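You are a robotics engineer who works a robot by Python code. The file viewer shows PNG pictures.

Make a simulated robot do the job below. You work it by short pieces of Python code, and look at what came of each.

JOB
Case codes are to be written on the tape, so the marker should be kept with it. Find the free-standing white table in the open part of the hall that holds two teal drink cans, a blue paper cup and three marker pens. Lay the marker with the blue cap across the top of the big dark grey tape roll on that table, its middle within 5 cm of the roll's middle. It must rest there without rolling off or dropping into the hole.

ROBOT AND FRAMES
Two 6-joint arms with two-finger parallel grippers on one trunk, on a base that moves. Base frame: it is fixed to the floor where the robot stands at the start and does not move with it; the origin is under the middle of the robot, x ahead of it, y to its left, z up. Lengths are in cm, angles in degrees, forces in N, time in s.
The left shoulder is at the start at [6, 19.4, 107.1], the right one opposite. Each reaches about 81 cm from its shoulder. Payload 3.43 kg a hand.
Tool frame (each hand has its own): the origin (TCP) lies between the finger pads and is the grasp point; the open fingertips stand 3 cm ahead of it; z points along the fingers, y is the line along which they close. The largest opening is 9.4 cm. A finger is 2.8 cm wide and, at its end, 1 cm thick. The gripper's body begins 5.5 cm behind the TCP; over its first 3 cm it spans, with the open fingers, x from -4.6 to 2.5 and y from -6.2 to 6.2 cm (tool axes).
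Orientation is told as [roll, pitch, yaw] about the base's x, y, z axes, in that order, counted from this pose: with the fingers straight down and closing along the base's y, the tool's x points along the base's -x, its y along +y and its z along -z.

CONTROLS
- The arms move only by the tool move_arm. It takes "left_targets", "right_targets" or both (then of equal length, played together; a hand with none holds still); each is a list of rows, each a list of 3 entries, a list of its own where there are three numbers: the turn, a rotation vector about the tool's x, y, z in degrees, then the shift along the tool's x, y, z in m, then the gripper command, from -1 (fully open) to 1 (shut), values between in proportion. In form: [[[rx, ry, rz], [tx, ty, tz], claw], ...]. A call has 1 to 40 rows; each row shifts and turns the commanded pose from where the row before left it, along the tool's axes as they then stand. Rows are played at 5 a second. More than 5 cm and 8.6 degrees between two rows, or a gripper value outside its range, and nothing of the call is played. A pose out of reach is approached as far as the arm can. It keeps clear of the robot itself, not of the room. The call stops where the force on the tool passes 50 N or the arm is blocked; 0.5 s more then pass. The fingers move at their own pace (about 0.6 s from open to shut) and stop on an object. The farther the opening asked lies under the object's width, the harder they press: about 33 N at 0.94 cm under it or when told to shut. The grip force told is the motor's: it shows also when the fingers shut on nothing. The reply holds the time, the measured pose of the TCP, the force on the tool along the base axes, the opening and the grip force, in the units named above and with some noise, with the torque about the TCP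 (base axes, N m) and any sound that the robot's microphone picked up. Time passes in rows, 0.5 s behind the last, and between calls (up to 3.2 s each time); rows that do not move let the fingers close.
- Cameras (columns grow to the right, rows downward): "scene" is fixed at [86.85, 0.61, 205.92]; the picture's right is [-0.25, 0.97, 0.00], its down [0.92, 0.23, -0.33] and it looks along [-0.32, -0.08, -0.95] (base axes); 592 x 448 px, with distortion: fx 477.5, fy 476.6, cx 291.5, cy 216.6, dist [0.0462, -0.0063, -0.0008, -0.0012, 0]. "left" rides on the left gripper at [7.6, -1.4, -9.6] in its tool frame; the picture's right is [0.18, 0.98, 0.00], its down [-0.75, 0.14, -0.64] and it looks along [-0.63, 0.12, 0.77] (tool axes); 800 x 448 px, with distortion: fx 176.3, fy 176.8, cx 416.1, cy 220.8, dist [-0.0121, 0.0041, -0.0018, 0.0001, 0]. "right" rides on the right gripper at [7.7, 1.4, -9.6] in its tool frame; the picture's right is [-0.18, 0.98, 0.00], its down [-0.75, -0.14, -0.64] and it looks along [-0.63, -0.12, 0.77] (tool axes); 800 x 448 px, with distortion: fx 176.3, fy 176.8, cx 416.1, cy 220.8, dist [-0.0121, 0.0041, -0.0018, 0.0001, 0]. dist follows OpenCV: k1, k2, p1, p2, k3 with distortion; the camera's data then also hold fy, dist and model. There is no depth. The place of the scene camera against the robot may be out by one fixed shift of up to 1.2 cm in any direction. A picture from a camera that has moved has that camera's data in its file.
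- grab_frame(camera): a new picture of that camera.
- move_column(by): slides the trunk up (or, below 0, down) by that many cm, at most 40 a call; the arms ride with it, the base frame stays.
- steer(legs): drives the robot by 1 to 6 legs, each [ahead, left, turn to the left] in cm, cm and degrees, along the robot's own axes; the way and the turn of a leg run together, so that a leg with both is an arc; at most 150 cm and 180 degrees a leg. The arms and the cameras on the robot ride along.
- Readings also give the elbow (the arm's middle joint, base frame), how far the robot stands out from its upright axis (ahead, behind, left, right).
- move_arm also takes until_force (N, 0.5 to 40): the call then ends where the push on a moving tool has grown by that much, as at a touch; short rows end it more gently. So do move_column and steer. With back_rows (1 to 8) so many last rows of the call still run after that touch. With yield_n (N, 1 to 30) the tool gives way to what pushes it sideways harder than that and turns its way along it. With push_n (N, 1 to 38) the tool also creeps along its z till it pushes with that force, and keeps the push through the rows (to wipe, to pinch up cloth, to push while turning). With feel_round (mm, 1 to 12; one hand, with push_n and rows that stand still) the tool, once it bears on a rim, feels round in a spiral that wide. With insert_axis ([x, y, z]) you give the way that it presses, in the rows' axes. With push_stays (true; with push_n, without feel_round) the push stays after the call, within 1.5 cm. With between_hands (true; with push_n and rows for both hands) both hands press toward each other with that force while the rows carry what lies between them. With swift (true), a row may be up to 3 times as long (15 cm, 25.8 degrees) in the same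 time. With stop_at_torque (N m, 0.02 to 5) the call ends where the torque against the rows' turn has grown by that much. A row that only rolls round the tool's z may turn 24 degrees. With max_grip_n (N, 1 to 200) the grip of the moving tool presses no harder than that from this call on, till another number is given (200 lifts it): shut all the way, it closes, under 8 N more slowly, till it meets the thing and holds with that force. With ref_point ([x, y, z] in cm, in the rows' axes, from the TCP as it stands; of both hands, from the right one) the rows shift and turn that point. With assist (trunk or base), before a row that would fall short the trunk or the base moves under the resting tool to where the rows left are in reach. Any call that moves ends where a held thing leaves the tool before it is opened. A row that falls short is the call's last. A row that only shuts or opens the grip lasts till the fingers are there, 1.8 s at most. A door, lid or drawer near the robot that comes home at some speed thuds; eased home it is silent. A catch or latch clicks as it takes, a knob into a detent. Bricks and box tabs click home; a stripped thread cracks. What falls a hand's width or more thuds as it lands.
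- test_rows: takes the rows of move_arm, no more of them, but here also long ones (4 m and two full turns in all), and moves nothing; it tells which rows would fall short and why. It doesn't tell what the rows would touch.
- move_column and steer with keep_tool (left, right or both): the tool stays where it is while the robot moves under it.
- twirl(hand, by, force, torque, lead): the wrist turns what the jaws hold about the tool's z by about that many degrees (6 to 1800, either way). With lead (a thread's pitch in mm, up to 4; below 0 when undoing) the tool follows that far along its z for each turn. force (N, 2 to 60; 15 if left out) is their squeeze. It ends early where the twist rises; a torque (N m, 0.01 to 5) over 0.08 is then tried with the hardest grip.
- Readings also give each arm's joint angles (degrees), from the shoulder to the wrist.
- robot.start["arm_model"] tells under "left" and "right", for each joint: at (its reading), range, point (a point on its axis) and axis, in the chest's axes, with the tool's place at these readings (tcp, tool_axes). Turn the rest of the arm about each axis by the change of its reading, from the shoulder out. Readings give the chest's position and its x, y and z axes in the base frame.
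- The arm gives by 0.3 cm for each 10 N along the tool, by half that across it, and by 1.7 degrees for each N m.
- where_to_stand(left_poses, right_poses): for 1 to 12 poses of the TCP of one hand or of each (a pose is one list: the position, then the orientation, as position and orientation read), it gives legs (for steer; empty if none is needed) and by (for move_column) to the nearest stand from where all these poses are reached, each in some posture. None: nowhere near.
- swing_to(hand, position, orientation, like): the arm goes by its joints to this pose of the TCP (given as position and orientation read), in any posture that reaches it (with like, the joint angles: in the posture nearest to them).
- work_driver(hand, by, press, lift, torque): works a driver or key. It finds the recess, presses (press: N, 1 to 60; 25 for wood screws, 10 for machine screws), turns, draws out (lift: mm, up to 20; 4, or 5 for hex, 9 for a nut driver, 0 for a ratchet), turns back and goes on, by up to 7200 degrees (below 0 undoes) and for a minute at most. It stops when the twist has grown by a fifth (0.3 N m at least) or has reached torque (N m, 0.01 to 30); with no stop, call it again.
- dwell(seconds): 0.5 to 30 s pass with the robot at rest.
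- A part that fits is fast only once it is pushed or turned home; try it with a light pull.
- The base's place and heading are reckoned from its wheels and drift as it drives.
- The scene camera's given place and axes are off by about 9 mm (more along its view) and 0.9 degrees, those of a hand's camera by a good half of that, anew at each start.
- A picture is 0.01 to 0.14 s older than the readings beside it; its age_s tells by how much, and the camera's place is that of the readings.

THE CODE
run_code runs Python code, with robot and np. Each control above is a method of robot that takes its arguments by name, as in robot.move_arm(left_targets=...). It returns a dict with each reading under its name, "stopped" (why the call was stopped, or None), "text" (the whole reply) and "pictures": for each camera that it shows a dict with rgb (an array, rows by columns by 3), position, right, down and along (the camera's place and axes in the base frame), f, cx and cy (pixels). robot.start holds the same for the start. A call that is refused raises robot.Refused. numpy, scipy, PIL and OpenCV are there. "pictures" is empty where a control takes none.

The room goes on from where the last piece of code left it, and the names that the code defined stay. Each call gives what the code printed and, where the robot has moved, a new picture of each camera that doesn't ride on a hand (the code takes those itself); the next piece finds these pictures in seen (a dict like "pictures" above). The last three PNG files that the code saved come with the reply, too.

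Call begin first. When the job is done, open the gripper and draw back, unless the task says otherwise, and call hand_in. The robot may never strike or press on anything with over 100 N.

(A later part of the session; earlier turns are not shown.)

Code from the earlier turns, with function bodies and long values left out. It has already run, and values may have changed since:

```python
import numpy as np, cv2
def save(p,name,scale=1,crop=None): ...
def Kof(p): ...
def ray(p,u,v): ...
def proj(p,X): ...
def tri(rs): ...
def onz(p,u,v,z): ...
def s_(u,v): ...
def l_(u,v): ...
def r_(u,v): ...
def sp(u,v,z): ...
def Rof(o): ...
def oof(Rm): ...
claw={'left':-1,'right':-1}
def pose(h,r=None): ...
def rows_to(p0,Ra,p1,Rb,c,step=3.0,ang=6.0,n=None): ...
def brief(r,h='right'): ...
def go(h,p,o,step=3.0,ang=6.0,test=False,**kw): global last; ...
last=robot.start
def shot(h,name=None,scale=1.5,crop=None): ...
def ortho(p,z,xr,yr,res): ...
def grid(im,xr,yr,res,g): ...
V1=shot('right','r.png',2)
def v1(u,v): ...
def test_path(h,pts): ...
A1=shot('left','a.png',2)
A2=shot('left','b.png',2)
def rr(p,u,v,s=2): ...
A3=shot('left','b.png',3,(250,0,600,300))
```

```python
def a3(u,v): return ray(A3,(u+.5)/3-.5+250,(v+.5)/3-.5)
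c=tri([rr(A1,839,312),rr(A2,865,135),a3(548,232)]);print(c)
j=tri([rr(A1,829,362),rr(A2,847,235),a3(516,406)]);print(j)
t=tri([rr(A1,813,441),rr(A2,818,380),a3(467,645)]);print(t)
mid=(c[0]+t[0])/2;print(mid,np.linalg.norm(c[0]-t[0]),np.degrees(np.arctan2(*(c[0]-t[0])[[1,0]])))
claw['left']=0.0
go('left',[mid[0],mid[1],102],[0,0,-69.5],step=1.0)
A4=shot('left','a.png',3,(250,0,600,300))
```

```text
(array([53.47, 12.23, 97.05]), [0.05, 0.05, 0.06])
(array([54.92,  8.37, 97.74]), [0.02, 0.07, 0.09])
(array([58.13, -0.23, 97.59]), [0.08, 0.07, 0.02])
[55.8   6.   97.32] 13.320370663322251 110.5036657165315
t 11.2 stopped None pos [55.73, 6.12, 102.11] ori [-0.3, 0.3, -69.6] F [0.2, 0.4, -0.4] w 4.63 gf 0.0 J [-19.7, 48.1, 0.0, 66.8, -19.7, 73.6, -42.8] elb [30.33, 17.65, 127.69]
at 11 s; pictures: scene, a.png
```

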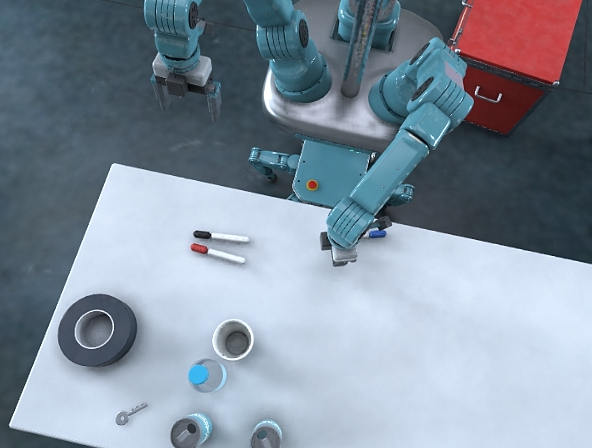

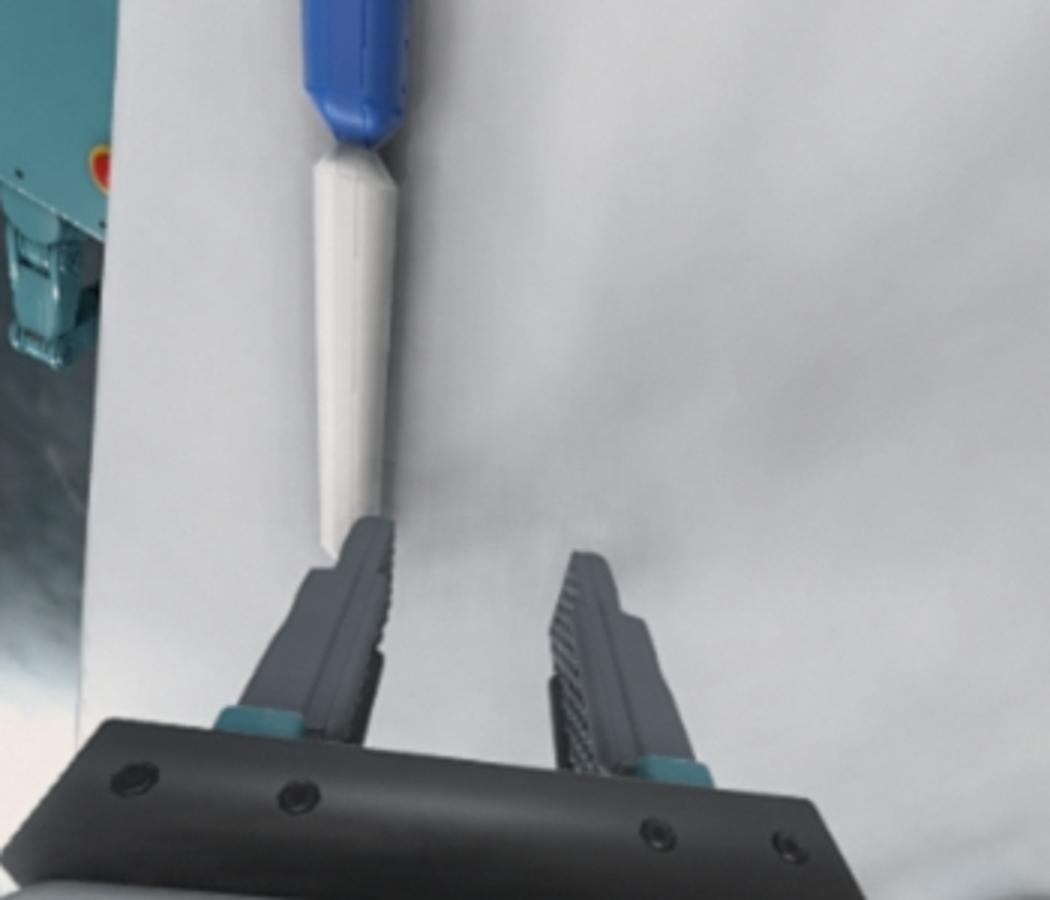

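```python
print(last['text'])
B0=shot('left')
r=robot.dwell(seconds=1.0);print(r['text'])
B1=shot('left','a.png',2)
print('diff',np.abs(B0['rgb'].astype(int)-B1['rgb']).mean(), np.abs(A4['rgb'].astype(int)-B1['rgb']).mean())
go('left',[55.7,6.1,110],[0,0,-69.5],step=2.0)
B2=shot('left','b.png',2)
```

```text
time_s: 11.2
left_position: [55.73, 6.12, 102.11]
left_orientation: [-0.3, 0.3, -69.6]
left_ft_force: [0.2, 0.4, -0.4]
left_wrist_torque: [-0.03, -0.02, -0.01]
left_width: 4.63
left_finger_force: 0.0
left_joint angles: [-19.7, 48.1, 0.0, 66.8, -19.7, 73.6, -42.8]
left_elbow: [30.33, 17.65, 127.69]
right_position: [39.95, -30.12, 124.16]
right_orientation: [0.2, -9.8, 0.0]
right_ft_force: [-0.3, 1.0, -0.3]
right_wrist_torque: [0.02, -0.02, 0.01]
right_width: 9.43
right_finger_force: 0.0
right_joint angles: [-5.2, -1.0, 0.0, 84.3, -20.4, 88.1, 2.5]
right_elbow: [9.12, -30.35, 137.16]
left joints allow a turn about the tool's z of: [130.0, -210.0]
trunk travel left (down, up): [-50.0, 9.0]
robot x, y, heading: [0.02, -0.09, 0.0]
stands out: [61.2, 30.4, 35.5, 36.2]
chest position: [-0.06, 0.02, 106.97]
chest axes: [[1.0, 0.0, 0.0], [0.0, 1.0, -0.0001], [0.0, 0.0001, 1.0]]
time_s: 12.2
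left_position: [55.75, 6.12, 102.1]
left_orientation: [-0.4, 0.3, -69.7]
left_ft_force: [0.5, -0.4, 0.1]
left_mean force: [-0.02, 0.13, -0.22]
left_wrist_torque: [0.0, 0.02, -0.03]
left_width: 4.63
left_finger_force: 0.1
left_joint angles: [-19.6, 48.1, 0.0, 66.7, -19.7, 73.6, -42.9]
left_elbow: [30.56, 17.5, 127.58]
right_position: [39.94, -30.13, 124.15]
right_orientation: [0.2, -9.8, 0.0]
right_ft_force: [1.0, 0.3, 0.3]
right_mean force: [0.0, -0.1, 0.04]
right_wrist_torque: [0.02, 0.01, 0.04]
right_width: 9.43
right_finger_force: 0.0
right_joint angles: [-5.2, -1.0, 0.0, 84.3, -20.4, 88.1, 2.5]
right_elbow: [9.12, -30.35, 137.16]
trunk travel left (down, up): [-50.0, 9.0]
robot x, y, heading: [0.02, -0.09, 0.0]
stands out: [61.3, 30.4, 35.5, 36.3]
chest position: [-0.06, 0.01, 106.97]
chest axes: [[1.0, 0.0, 0.0], [0.0, 1.0, 0.0], [0.0, 0.0, 1.0]]
diff 10.231246279761905 4.110907738095238
t 13.7 stopped None pos [55.67, 6.08, 109.79] ori [0.0, -0.1, -69.5] F [0.7, -0.5, -0.4] w 4.63 gf 0.0 J [-22.4, 46.3, 0.0, 54.9, -18.4, 86.8, -44.9] elb [29.44, 16.99, 128.58]
at 14 s; pictures: scene, a.png, b.png
```

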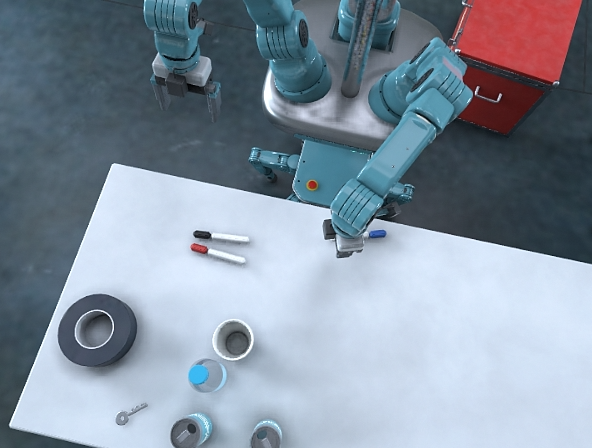

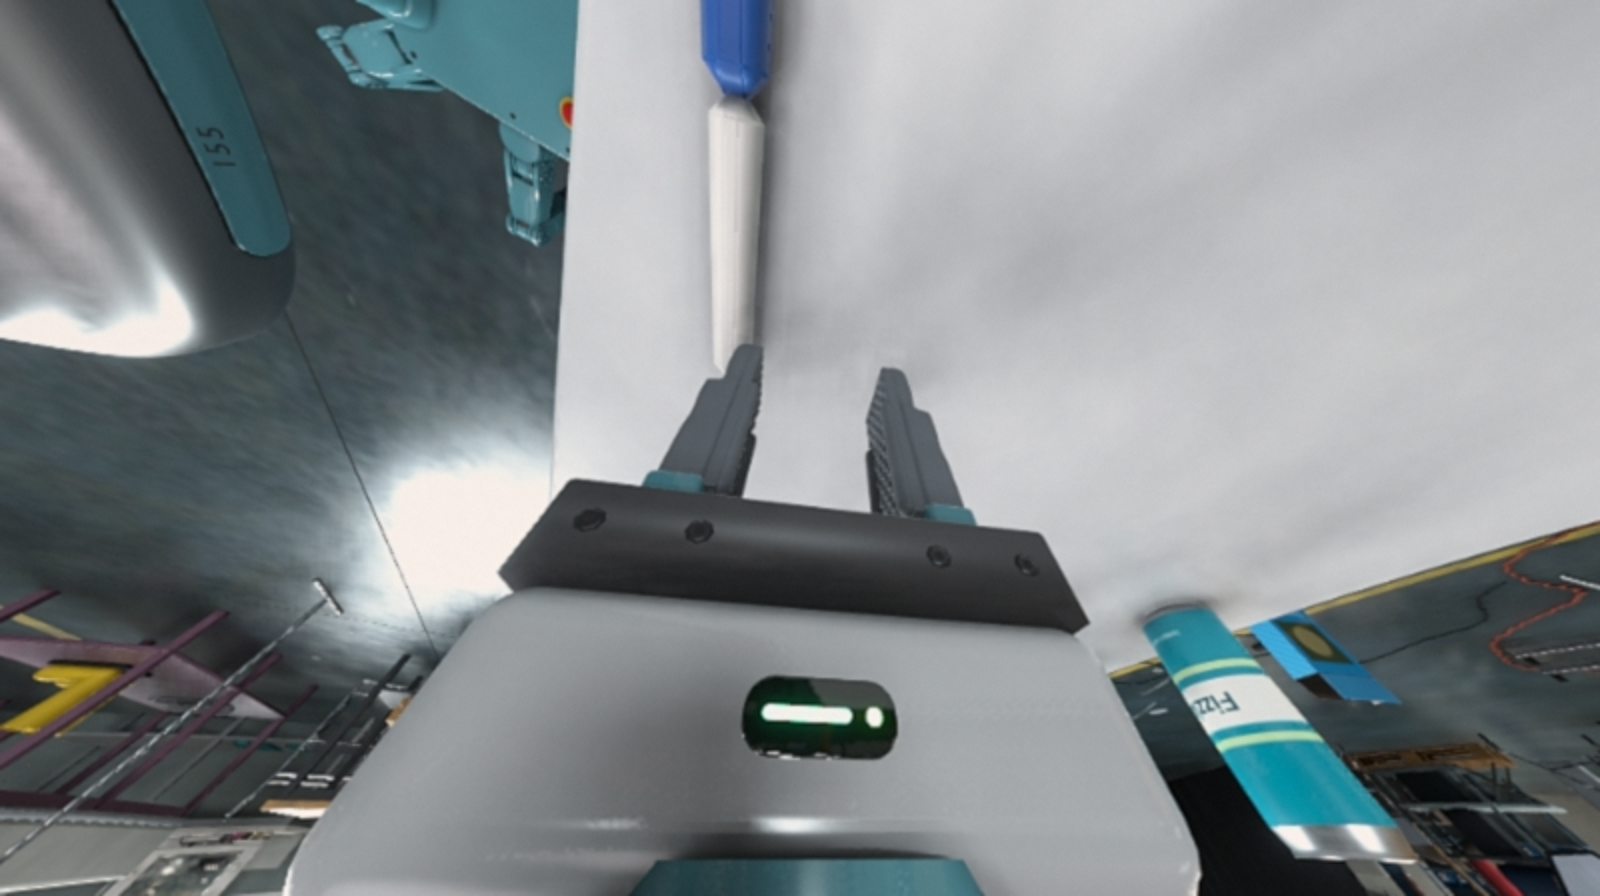

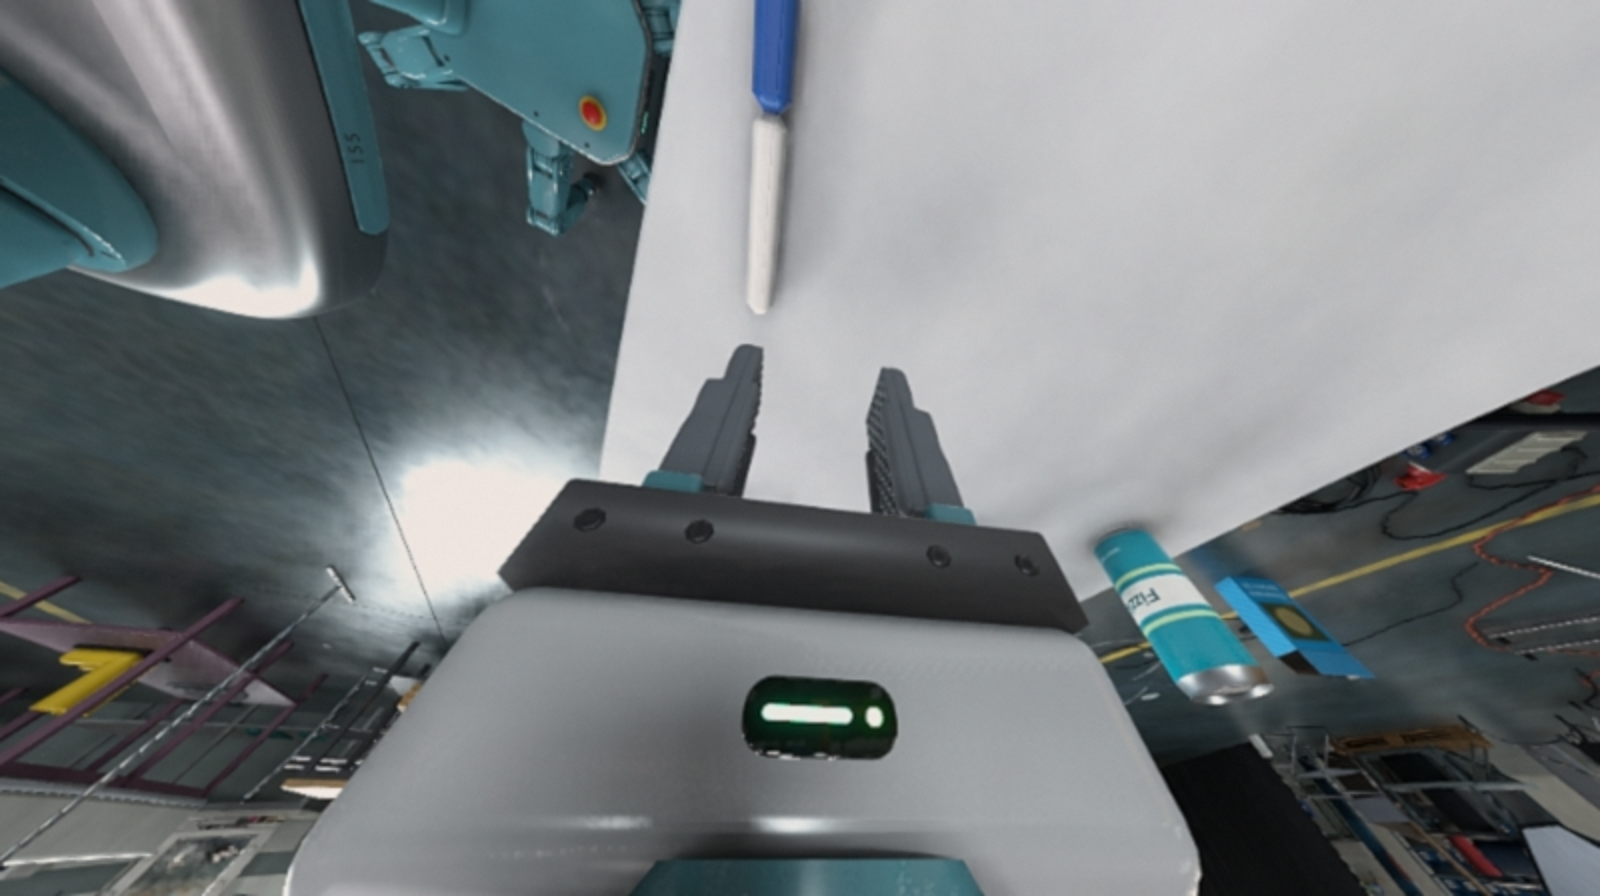

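```python
j=tri([rr(B1,736,97),rr(B2,772,114)]);print(j)
tl=onz(B2,(759+.5)/2-.5,(312+.5)/2-.5,97.5);jj=onz(B2,(772+.5)/2-.5,(114+.5)/2-.5,97.5)
d=(jj-tl)/np.linalg.norm(jj-tl);mid=tl+d*6.66;yaw=np.degrees(np.arctan2(d[1],d[0]))-180
print(tl,jj,mid,yaw)
go('left',[mid[0]+d[0]*3,mid[1]+d[1]*3,109],[0,0,yaw],step=2.0)
C1=shot('left','a.png',3,(250,0,600,300))
go('left',[mid[0],mid[1],104],[0,0,yaw],step=1.5)
C2=shot('left','b.png',3,(250,0,600,300))
```

```text
(array([48.88, 12.44, 98.47]), [0.01, 0.01])
[51.87  3.68 97.5 ] [48.74 12.42 97.5 ] [49.63  9.95 97.5 ] -70.34630268946466
t 15.2 stopped None pos [48.53, 12.99, 109.13] ori [0.2, -0.4, -70.6] F [0.6, 0.8, 0.0] w 4.63 gf 0.0 J [-17.9, 26.8, 0.0, 86.4, -19.8, 73.8, -46.0] elb [22.5, 23.87, 134.27]
t 16.6 stopped None pos [49.73, 9.77, 104.03] ori [0.0, 0.3, -70.6] F [-0.2, 0.7, 0.9] w 4.63 gf 0.1 J [-19.2, 33.3, 0.0, 88.2, -21.0, 67.0, -41.7] elb [25.5, 21.69, 132.77]
at 17 s; pictures: scene, a.png, b.png
```

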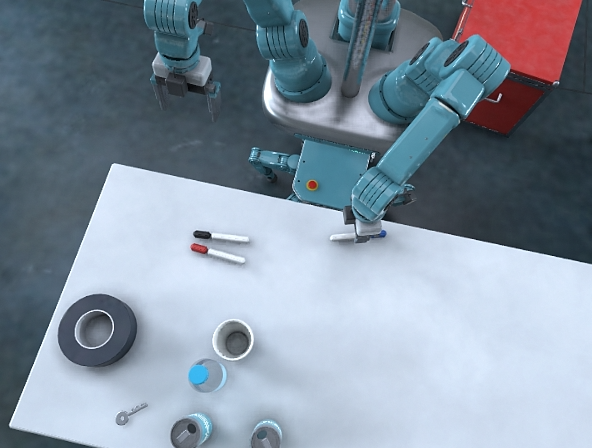

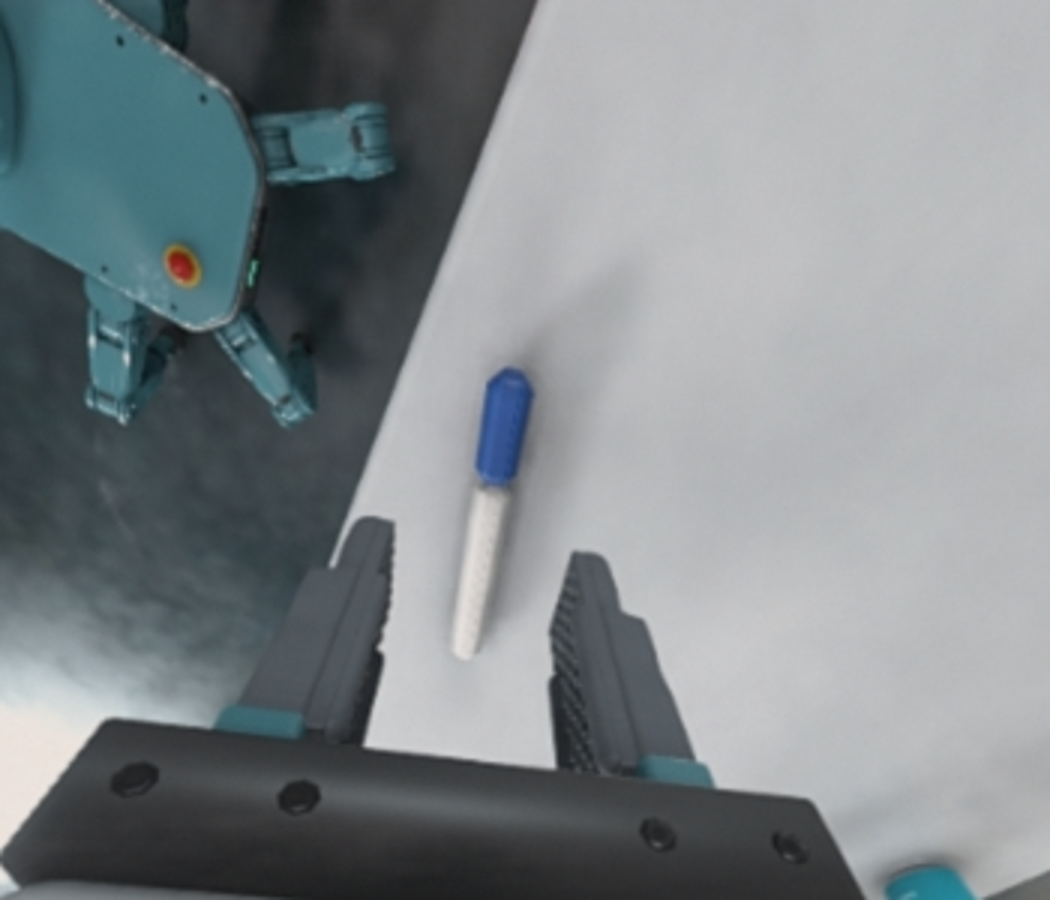

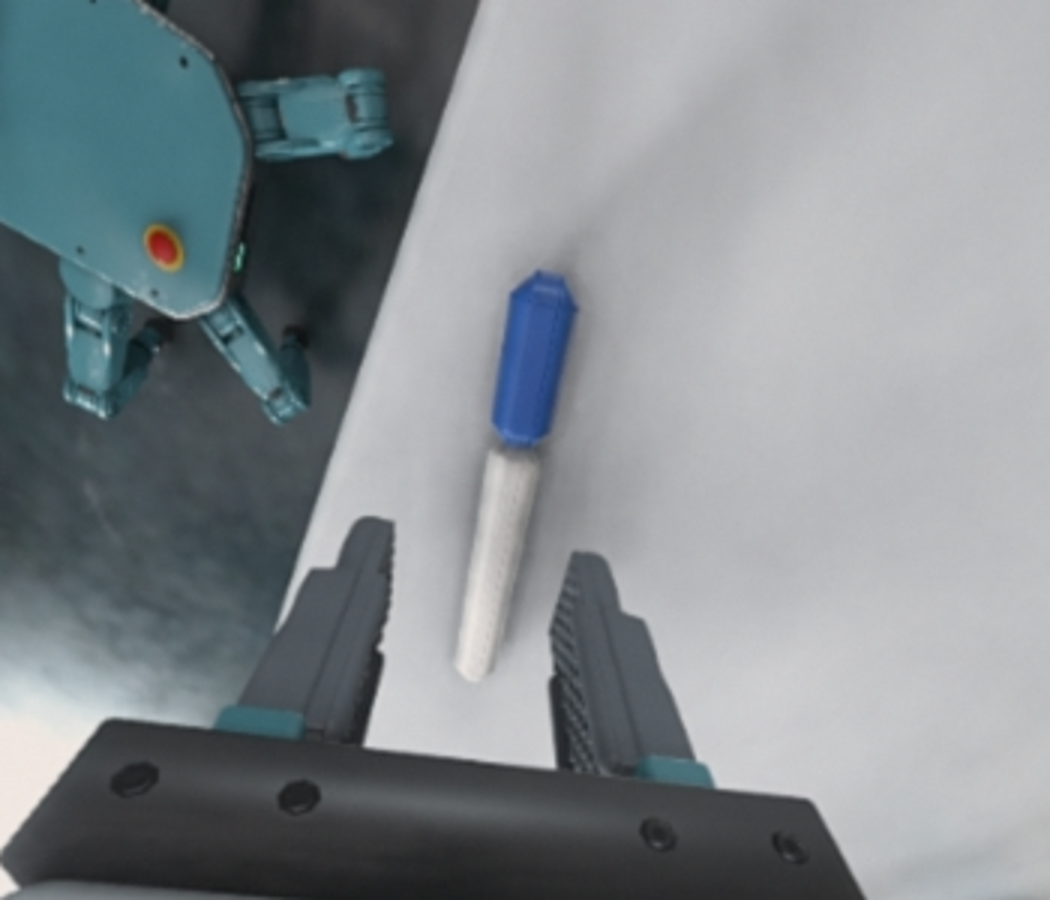

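```python
def cr(p,u,v): return ray(p,(u+.5)/3-.5+250,(v+.5)/3-.5)
c=tri([cr(C1,512,370),cr(C2,548,273)]);j=tri([cr(C1,495,485),cr(C2,516,447),rr(B2,772,114)]);t=tri([cr(C1,462,658),cr(C2,471,680),rr(B2,759,312)])
print(c,j,t)
p0,Ra=pose('left')
def atz(r,z): return r[0]+r[1]*(z-r[0][2])/r[1][2]
for z in (97.0,97.5,98):
    print(z,[Ra.T@(atz(cr(C2,*uv),z)-p0) for uv in [(548,273),(516,447),(471,680)]])
# fingertips in tool frame (z=3 plane)
for uv in [(393,522),(572,553)]:
    o,d=cr(C2,*uv);o=Ra.T@(o-p0);d=Ra.T@d;print('tip',o+d*(3-o[2])/d[2])
```

```text
(array([47.32, 16.28, 96.99]), [0.07, 0.07]) (array([48.75, 12.41, 97.58]), [0.06, 0.07, 0.02]) (array([51.83,  3.71, 97.61]), [0.12, 0.1, 0.04])
97.0 [array([ 6.89, -0.04,  7.07]), array([2.53, 0.03, 7.04]), array([-7.08,  0.1 ,  6.99])]
97.5 [array([ 6.91, -0.08,  6.57]), array([ 2.69, -0.01,  6.54]), array([-6.64,  0.05,  6.5 ])]
98 [array([ 6.94, -0.13,  6.07]), array([ 2.84, -0.06,  6.04]), array([-6.2 ,  0.01,  6.  ])]
tip [ 1.39 -3.03  3.  ]
tip [1.38 1.68 3.  ]
at 17 s; pictures: none, as the robot has not moved
```

```python
p0,Ra=pose('left')
g=p0+Ra@np.array([0.1,0.68,0]);print(g)
go('left',[g[0],g[1],101.5],[0,0,-70.3],step=1.0)
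D1=shot('left','a.png',3,(250,0,600,300))
```

```text
[ 50.34  10.09 104.03]
t 17.7 stopped None pos [50.3, 10.22, 101.43] ori [0.0, 0.0, -70.2] F [0.0, 1.0, 0.0] w 4.63 gf 0.1 J [-17.3, 35.3, 0.0, 89.5, -21.5, 63.1, -41.7] elb [26.32, 21.81, 131.91]
at 18 s; pictures: scene, a.png
```

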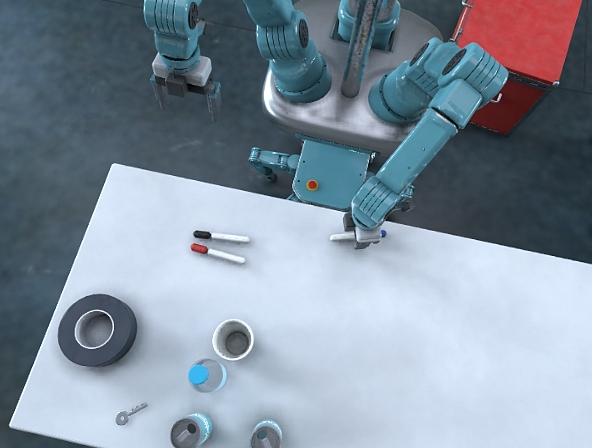

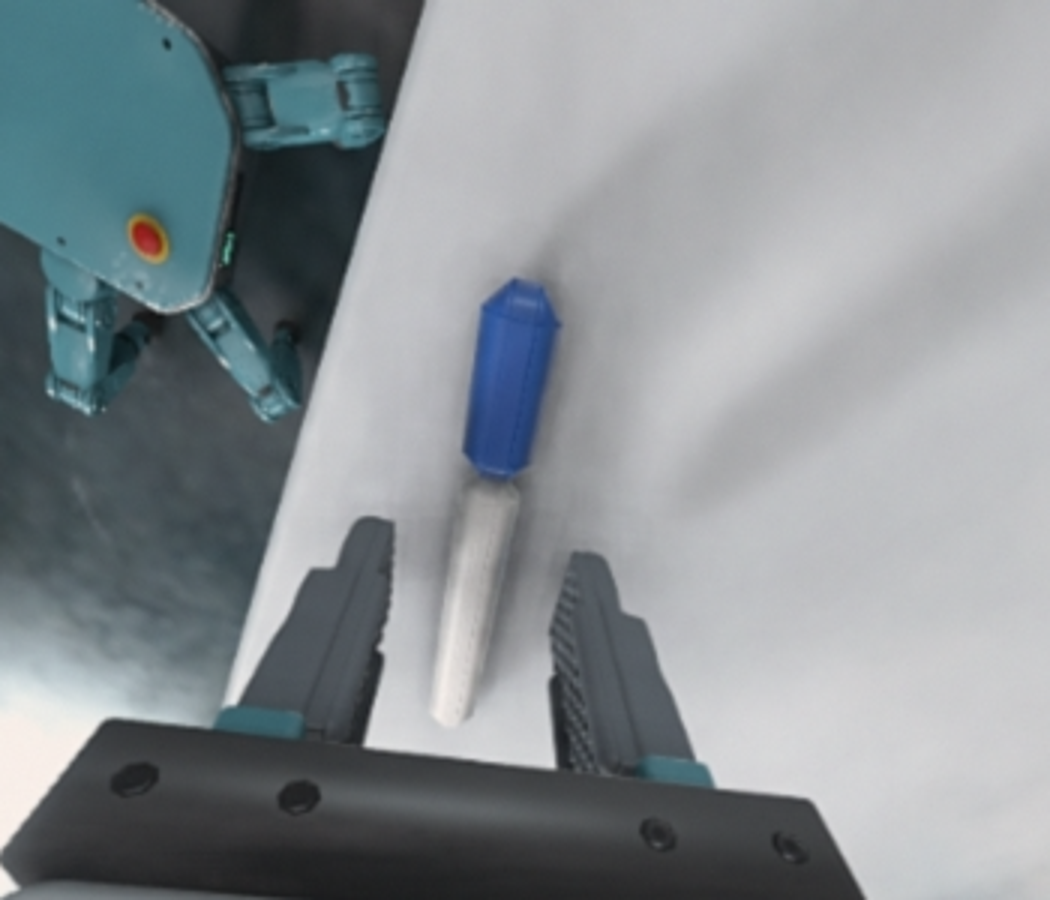

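```python
last=robot.move_arm(left_targets=[[[0,0,0],[0,0,0.0015],0.0]]*24,until_force=3);brief(last,'left');print(last['text'][:400])
D2=shot('left','a.png',3,(250,0,600,300))
```

```text
t 20.6 stopped stopped in row 12 (left hand): the force on the tool changed by as much as was asked; the commanded pose now lies on the row's line, as far along as the tool got pos [50.33, 10.15, 99.9] ori [0.1, 0.0, -70.2] F [-0.6, -1.1, 0.3] w 4.63 gf 0.1 J [-16.6, 36.3, 0.0, 90.7, -22.1, 60.8, -41.4] elb [26.77, 21.43, 131.25]
time_s: 20.6
left_position: [50.33, 10.15, 99.9]
left_orientation: [0.1, 0.0, -70.2]
left_ft_force: [-0.6, -1.1, 0.3]
left_wrist_torque: [-0.01, -0.03, -0.01]
left_width: 4.63
left_finger_force: 0.1
left_joint angles: [-16.6, 36.3, 0.0, 90.7, -22.1, 60.8, -41.4]
left_elbow: [26.77, 21.43, 131.25]
right_position: [39.95, -30.14, 124.15]
right_orientation: [0.2, -9.8, 0.0]
right_ft_force: [-0.7, -1.
at 21 s; pictures: scene, a.png
```

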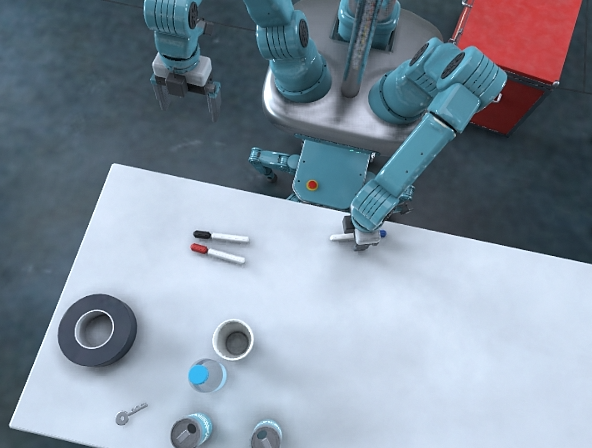

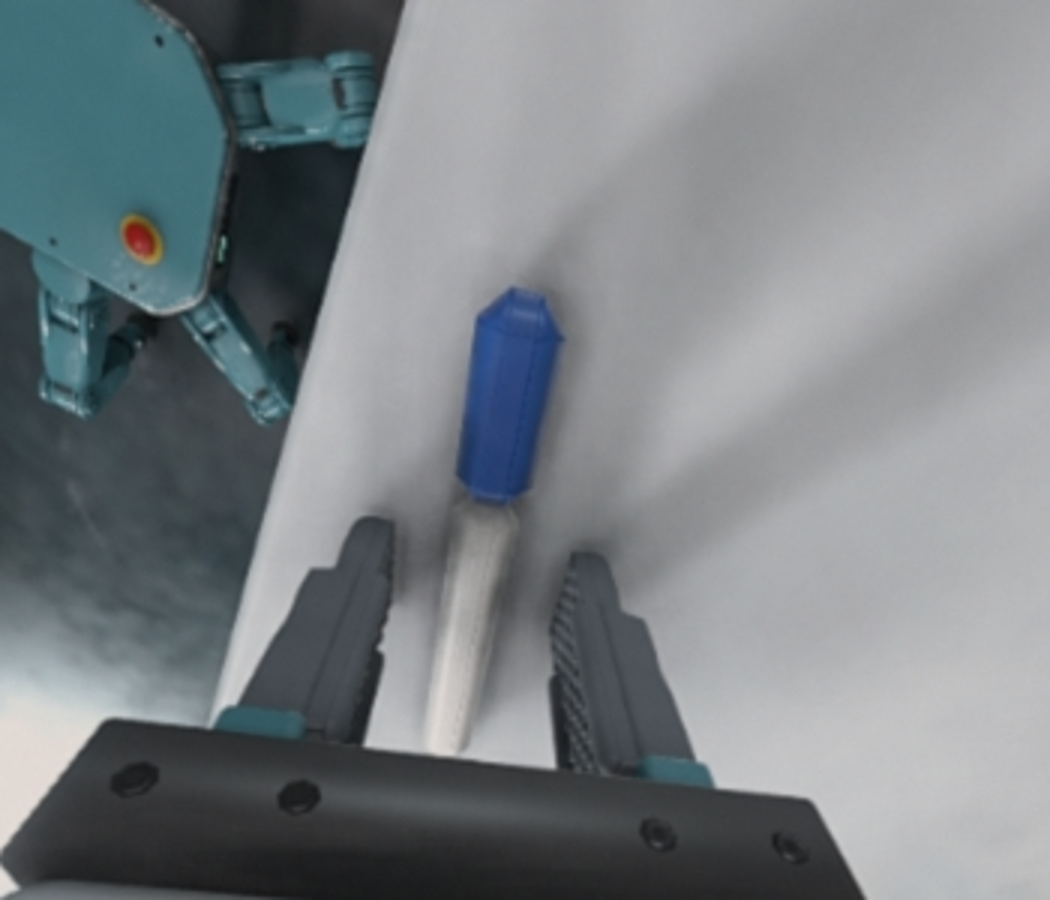

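```python
last=robot.move_arm(left_targets=[[[0,0,0],[0,0,-0.0015],0.0],[[0,0,0],[0,0,0],0.0]]);brief(last,'left')
rows=[[[0,0,0],[0,0,0],float(c)] for c in [0.2,0.35,0.45,0.55,0.65,0.75,1,1,1]]
last=robot.move_arm(left_targets=rows,max_grip_n=12);brief(last,'left');claw['left']=1.0
print(last['text'][:400])
D3=shot('left','a.png',3,(250,0,600,300))
```

```text
t 21.1 stopped None pos [50.34, 10.31, 100.13] ori [0.1, -0.1, -70.1] F [0.2, -0.8, -0.2] w 4.63 gf 0.1 J [-16.6, 36.2, 0.0, 90.7, -22.0, 60.9, -41.4] elb [26.78, 21.53, 131.53]
t 24.1 stopped None pos [50.34, 10.29, 100.15] ori [0.0, -0.1, -70.3] F [0.7, 0.2, 0.6] w 1.52 gf 9.9 J [-16.7, 36.2, 0.0, 90.7, -22.0, 60.9, -41.4] elb [26.78, 21.53, 131.53]
time_s: 24.1
left_position: [50.34, 10.29, 100.15]
left_orientation: [0.0, -0.1, -70.3]
left_ft_force: [0.7, 0.2, 0.6]
left_mean force: [0.03, 0.05, -0.16]
left_wrist_torque: [-0.01, -0.02, -0.02]
left_width: 1.52
left_finger_force: 9.9
left_joint angles: [-16.7, 36.2, 0.0, 90.7, -22.0, 60.9, -41.4]
left_elbow: [26.78, 21.53, 131.53]
right_position: [39.97, -30.14, 124.14]
right_orientation: [0.2,
at 24 s; pictures: scene, a.png
```

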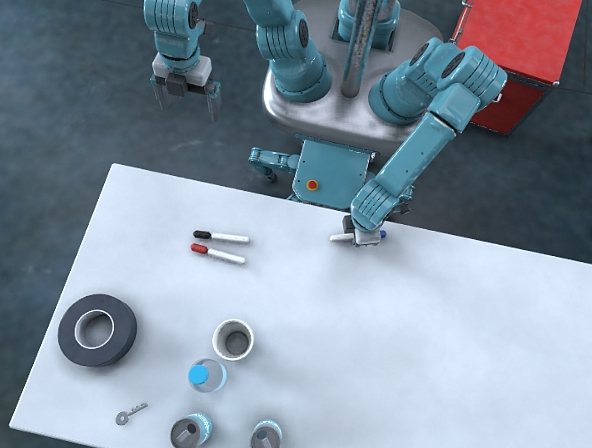

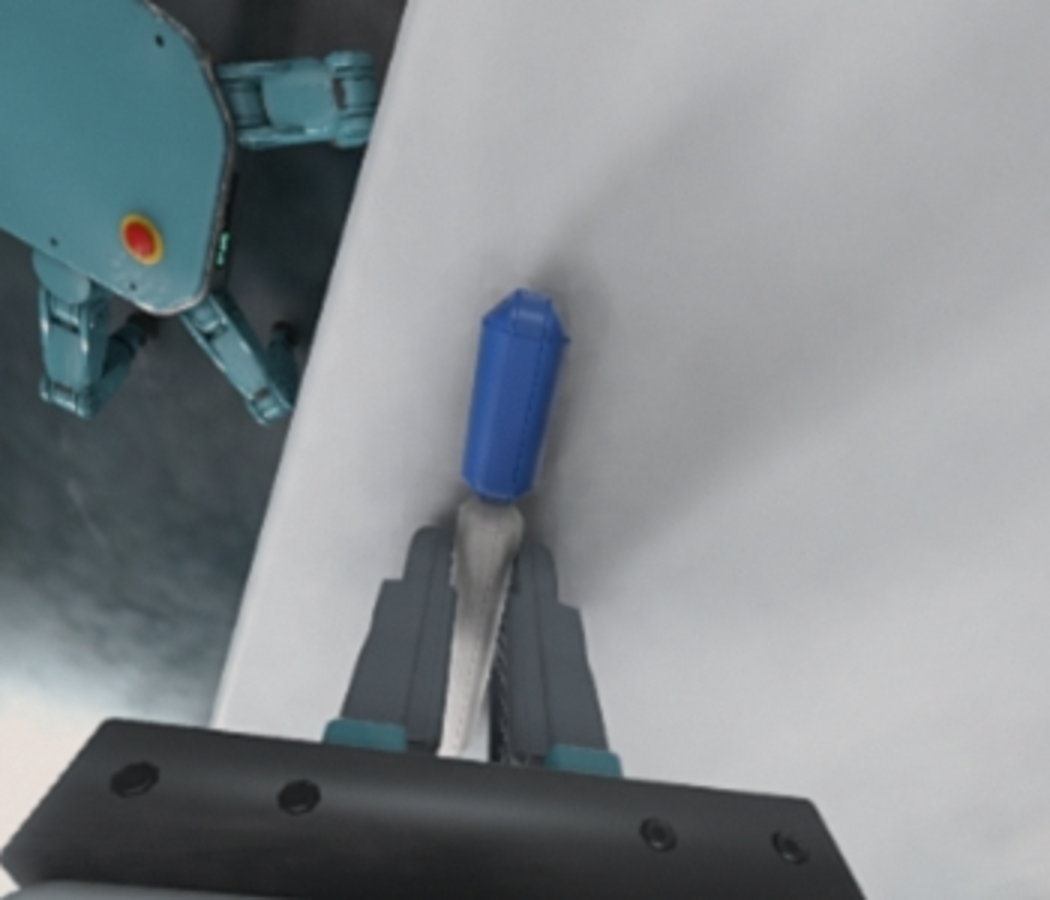

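```python
go('left',[50.3,10.3,103],[0,0,-70.2],step=0.7)
go('left',[48,11,118],[0,0,-70.2],step=2)
D4=shot('left','a.png',3,(250,0,600,300))
E=shot('right','b.png',2)
```

```text
t 25.6 stopped None pos [50.24, 10.22, 102.91] ori [0.0, -0.2, -70.3] F [0.6, 0.1, -0.8] w 1.52 gf 9.7 J [-17.9, 34.3, 0.0, 88.1, -20.9, 65.6, -42.2] elb [25.76, 21.83, 132.36]
t 27.7 stopped None pos [47.91, 10.93, 118.08] ori [0.1, 0.4, -69.8] F [-0.5, -0.3, -0.6] w 1.52 gf 9.7 J [-24.3, 27.4, 0.0, 69.8, -18.6, 91.5, -44.5] elb [22.16, 21.58, 134.6]
at 28 s; pictures: scene, a.png, b.png
```

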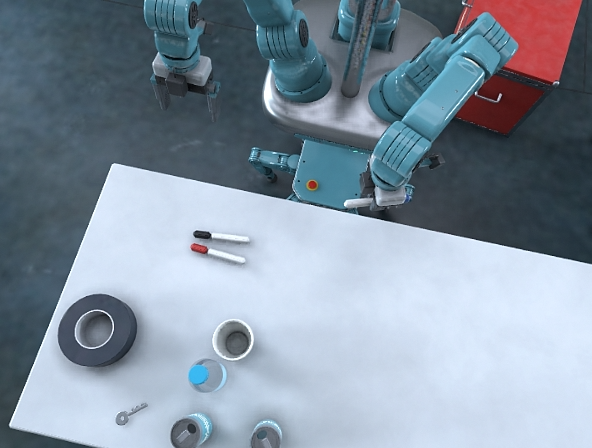

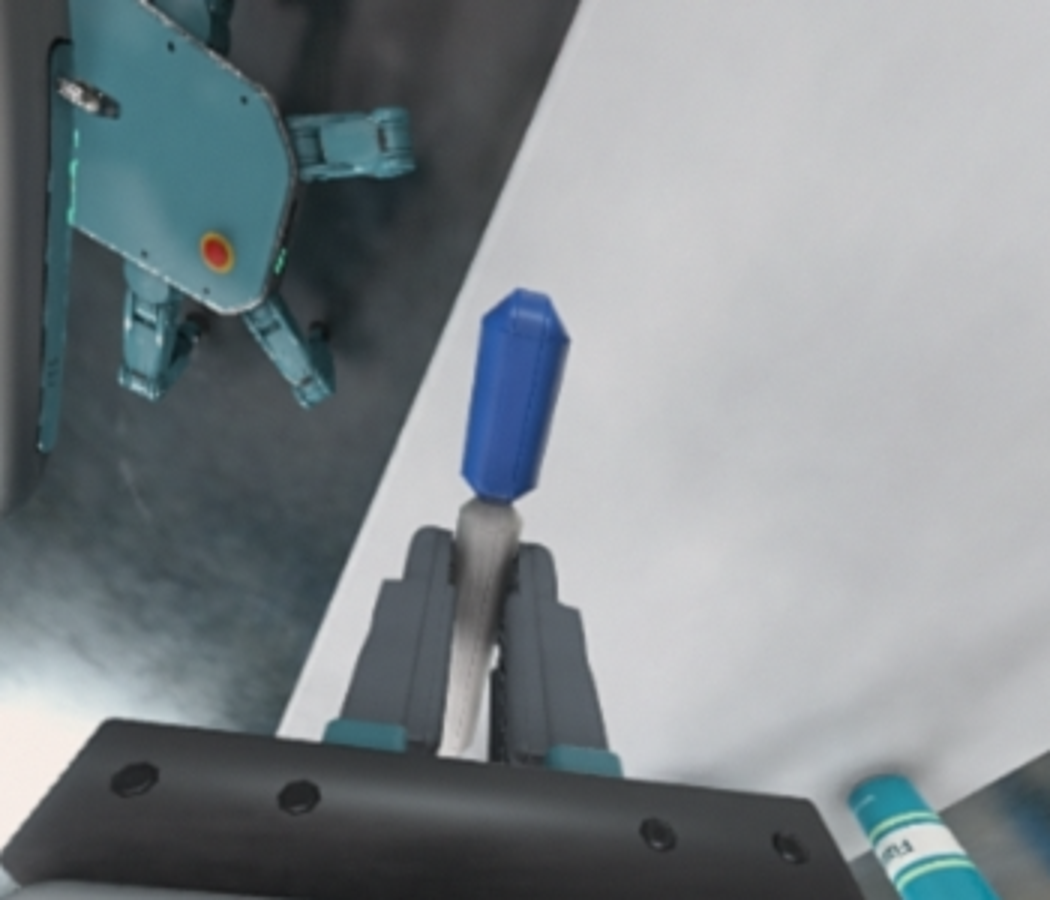

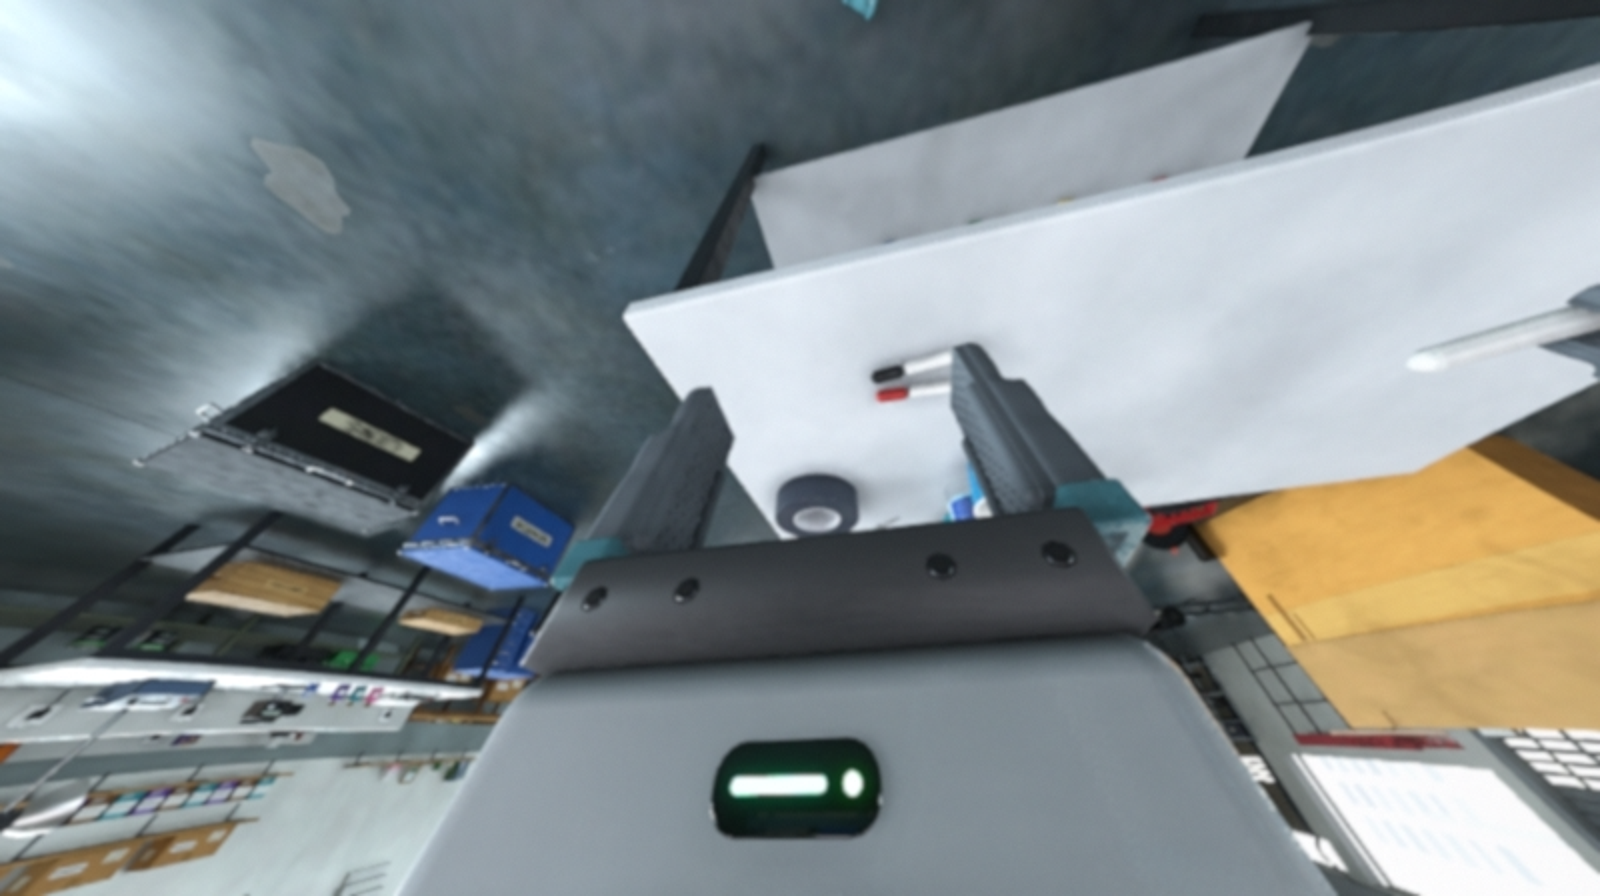

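```python
go('left',[40,18,124],[0,0,-70],step=2)
last=robot.steer(legs=[[0,-105,0]]);print(last['text'])
D5=shot('left','a.png',1.5)
E=shot('right','b.png',1.5)
```

```text
t 29.8 stopped None pos [40.15, 18.03, 123.88] ori [-0.4, -0.3, -70.2] F [0.2, -1.3, 0.0] w 1.52 gf 9.5 J [-22.4, 9.9, 0.0, 79.3, -18.3, 98.4, -49.3] elb [14.27, 26.66, 137.14]
time_s: 43.2
left_position: [39.58, -87.21, 123.91]
left_orientation: [-0.4, -0.1, -70.5]
left_ft_force: [0.0, 0.7, 0.2]
left_wrist_torque: [0.01, 0.0, 0.0]
left_width: 1.52
left_finger_force: 10.1
left_joint angles: [-22.3, 9.9, 0.0, 79.4, -18.3, 98.3, -49.3]
left_elbow: [13.58, -78.27, 137.19]
right_position: [38.97, -135.3, 124.09]
right_orientation: [0.2, -9.7, -0.4]
right_ft_force: [0.3, -0.1, 0.1]
right_wrist_torque: [0.05, 0.02, 0.02]
right_width: 9.43
right_finger_force: 0.0
right_joint angles: [-5.2, -0.9, 0.0, 84.3, -20.4, 88.1, 2.5]
right_elbow: [8.22, -134.99, 137.19]
trunk travel left (down, up): [-50.0, 9.0]
robot x, y, heading: [-0.81, -104.96, -0.4]
stands out: [45.7, 31.1, 35.5, 36.3]
chest position: [-0.65, -104.86, 107.08]
chest axes: [[1.0, -0.0077, -0.0012], [0.0077, 1.0, 0.0001], [0.0012, -0.0001, 1.0]]
at 43 s; pictures: scene, a.png, b.png
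```

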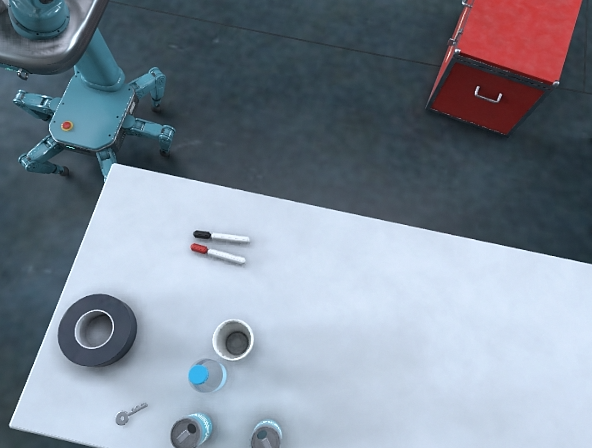

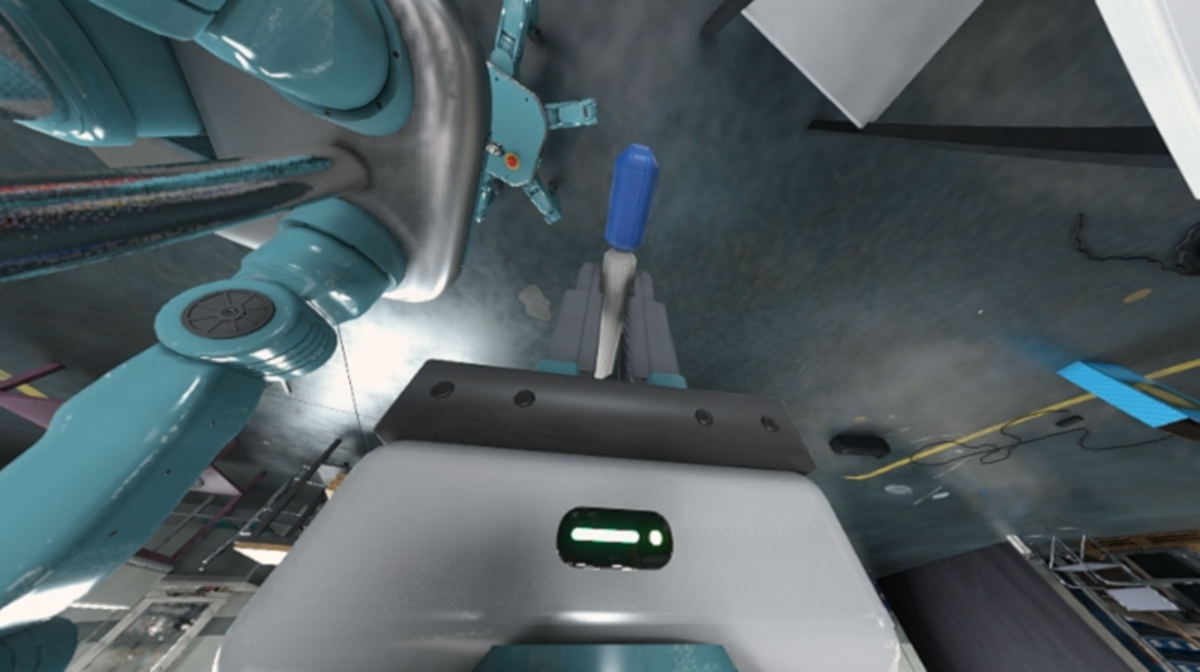

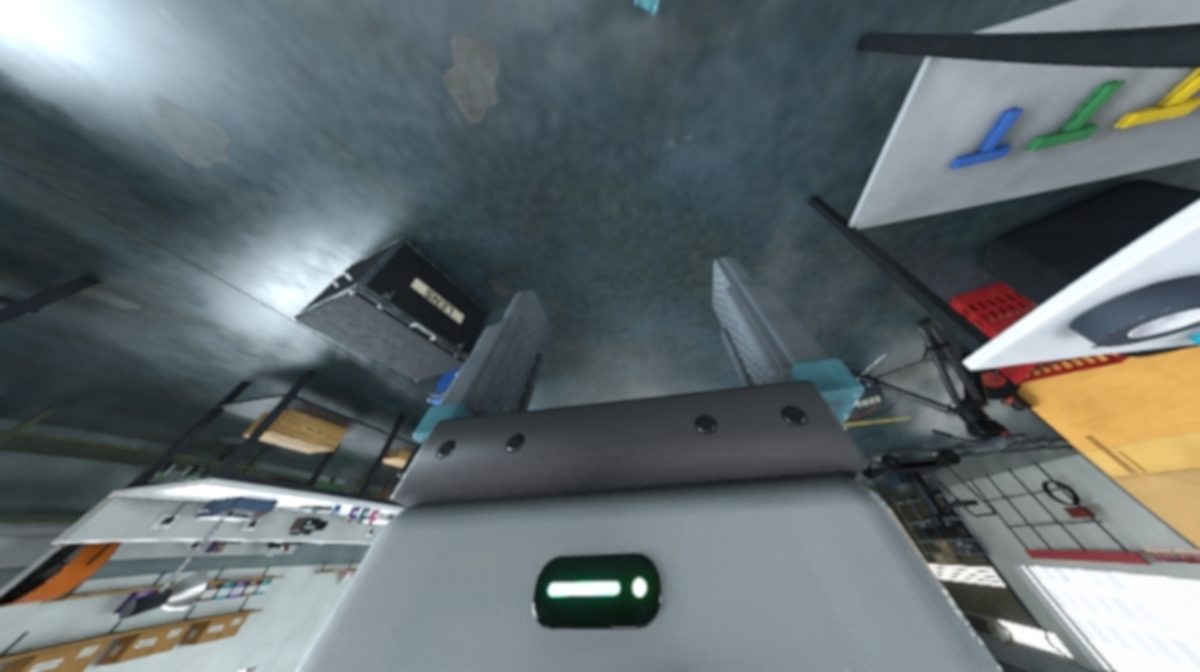

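```python
last=robot.steer(legs=[[95,0,0],[0,0,90]]);print(last['text'])
D5=shot('left','a.png',1.5)
E=shot('right','b.png',1.5)
```

```text
time_s: 66.5
left_position: [75.71, -66.23, 124.02]
left_orientation: [-0.3, -0.2, 21.7]
left_ft_force: [0.4, -0.2, -0.2]
left_wrist_torque: [0.01, 0.0, 0.01]
left_width: 1.52
left_finger_force: 9.7
left_joint angles: [-22.3, 9.9, 0.0, 79.4, -18.3, 98.3, -49.3]
left_elbow: [67.76, -92.63, 137.1]
right_position: [123.76, -64.75, 124.2]
right_orientation: [0.3, -10.0, 91.8]
right_ft_force: [0.4, 0.1, -0.5]
right_wrist_torque: [0.03, 0.04, 0.01]
right_width: 9.43
right_finger_force: 0.0
right_joint angles: [-5.2, -0.9, 0.0, 84.3, -20.4, 88.1, 2.6]
right_elbow: [125.11, -95.77, 137.35]
trunk travel left (down, up): [-50.0, 9.0]
robot x, y, heading: [95.0, -105.82, 91.8]
stands out: [45.5, 30.9, 35.5, 36.3]
chest position: [95.14, -105.7, 107.08]
chest axes: [[-0.0325, 0.9995, 0.0005], [-0.9995, -0.0325, 0.0], [0.0, -0.0005, 1.0]]
at 66 s; pictures: scene, a.png, b.png
```

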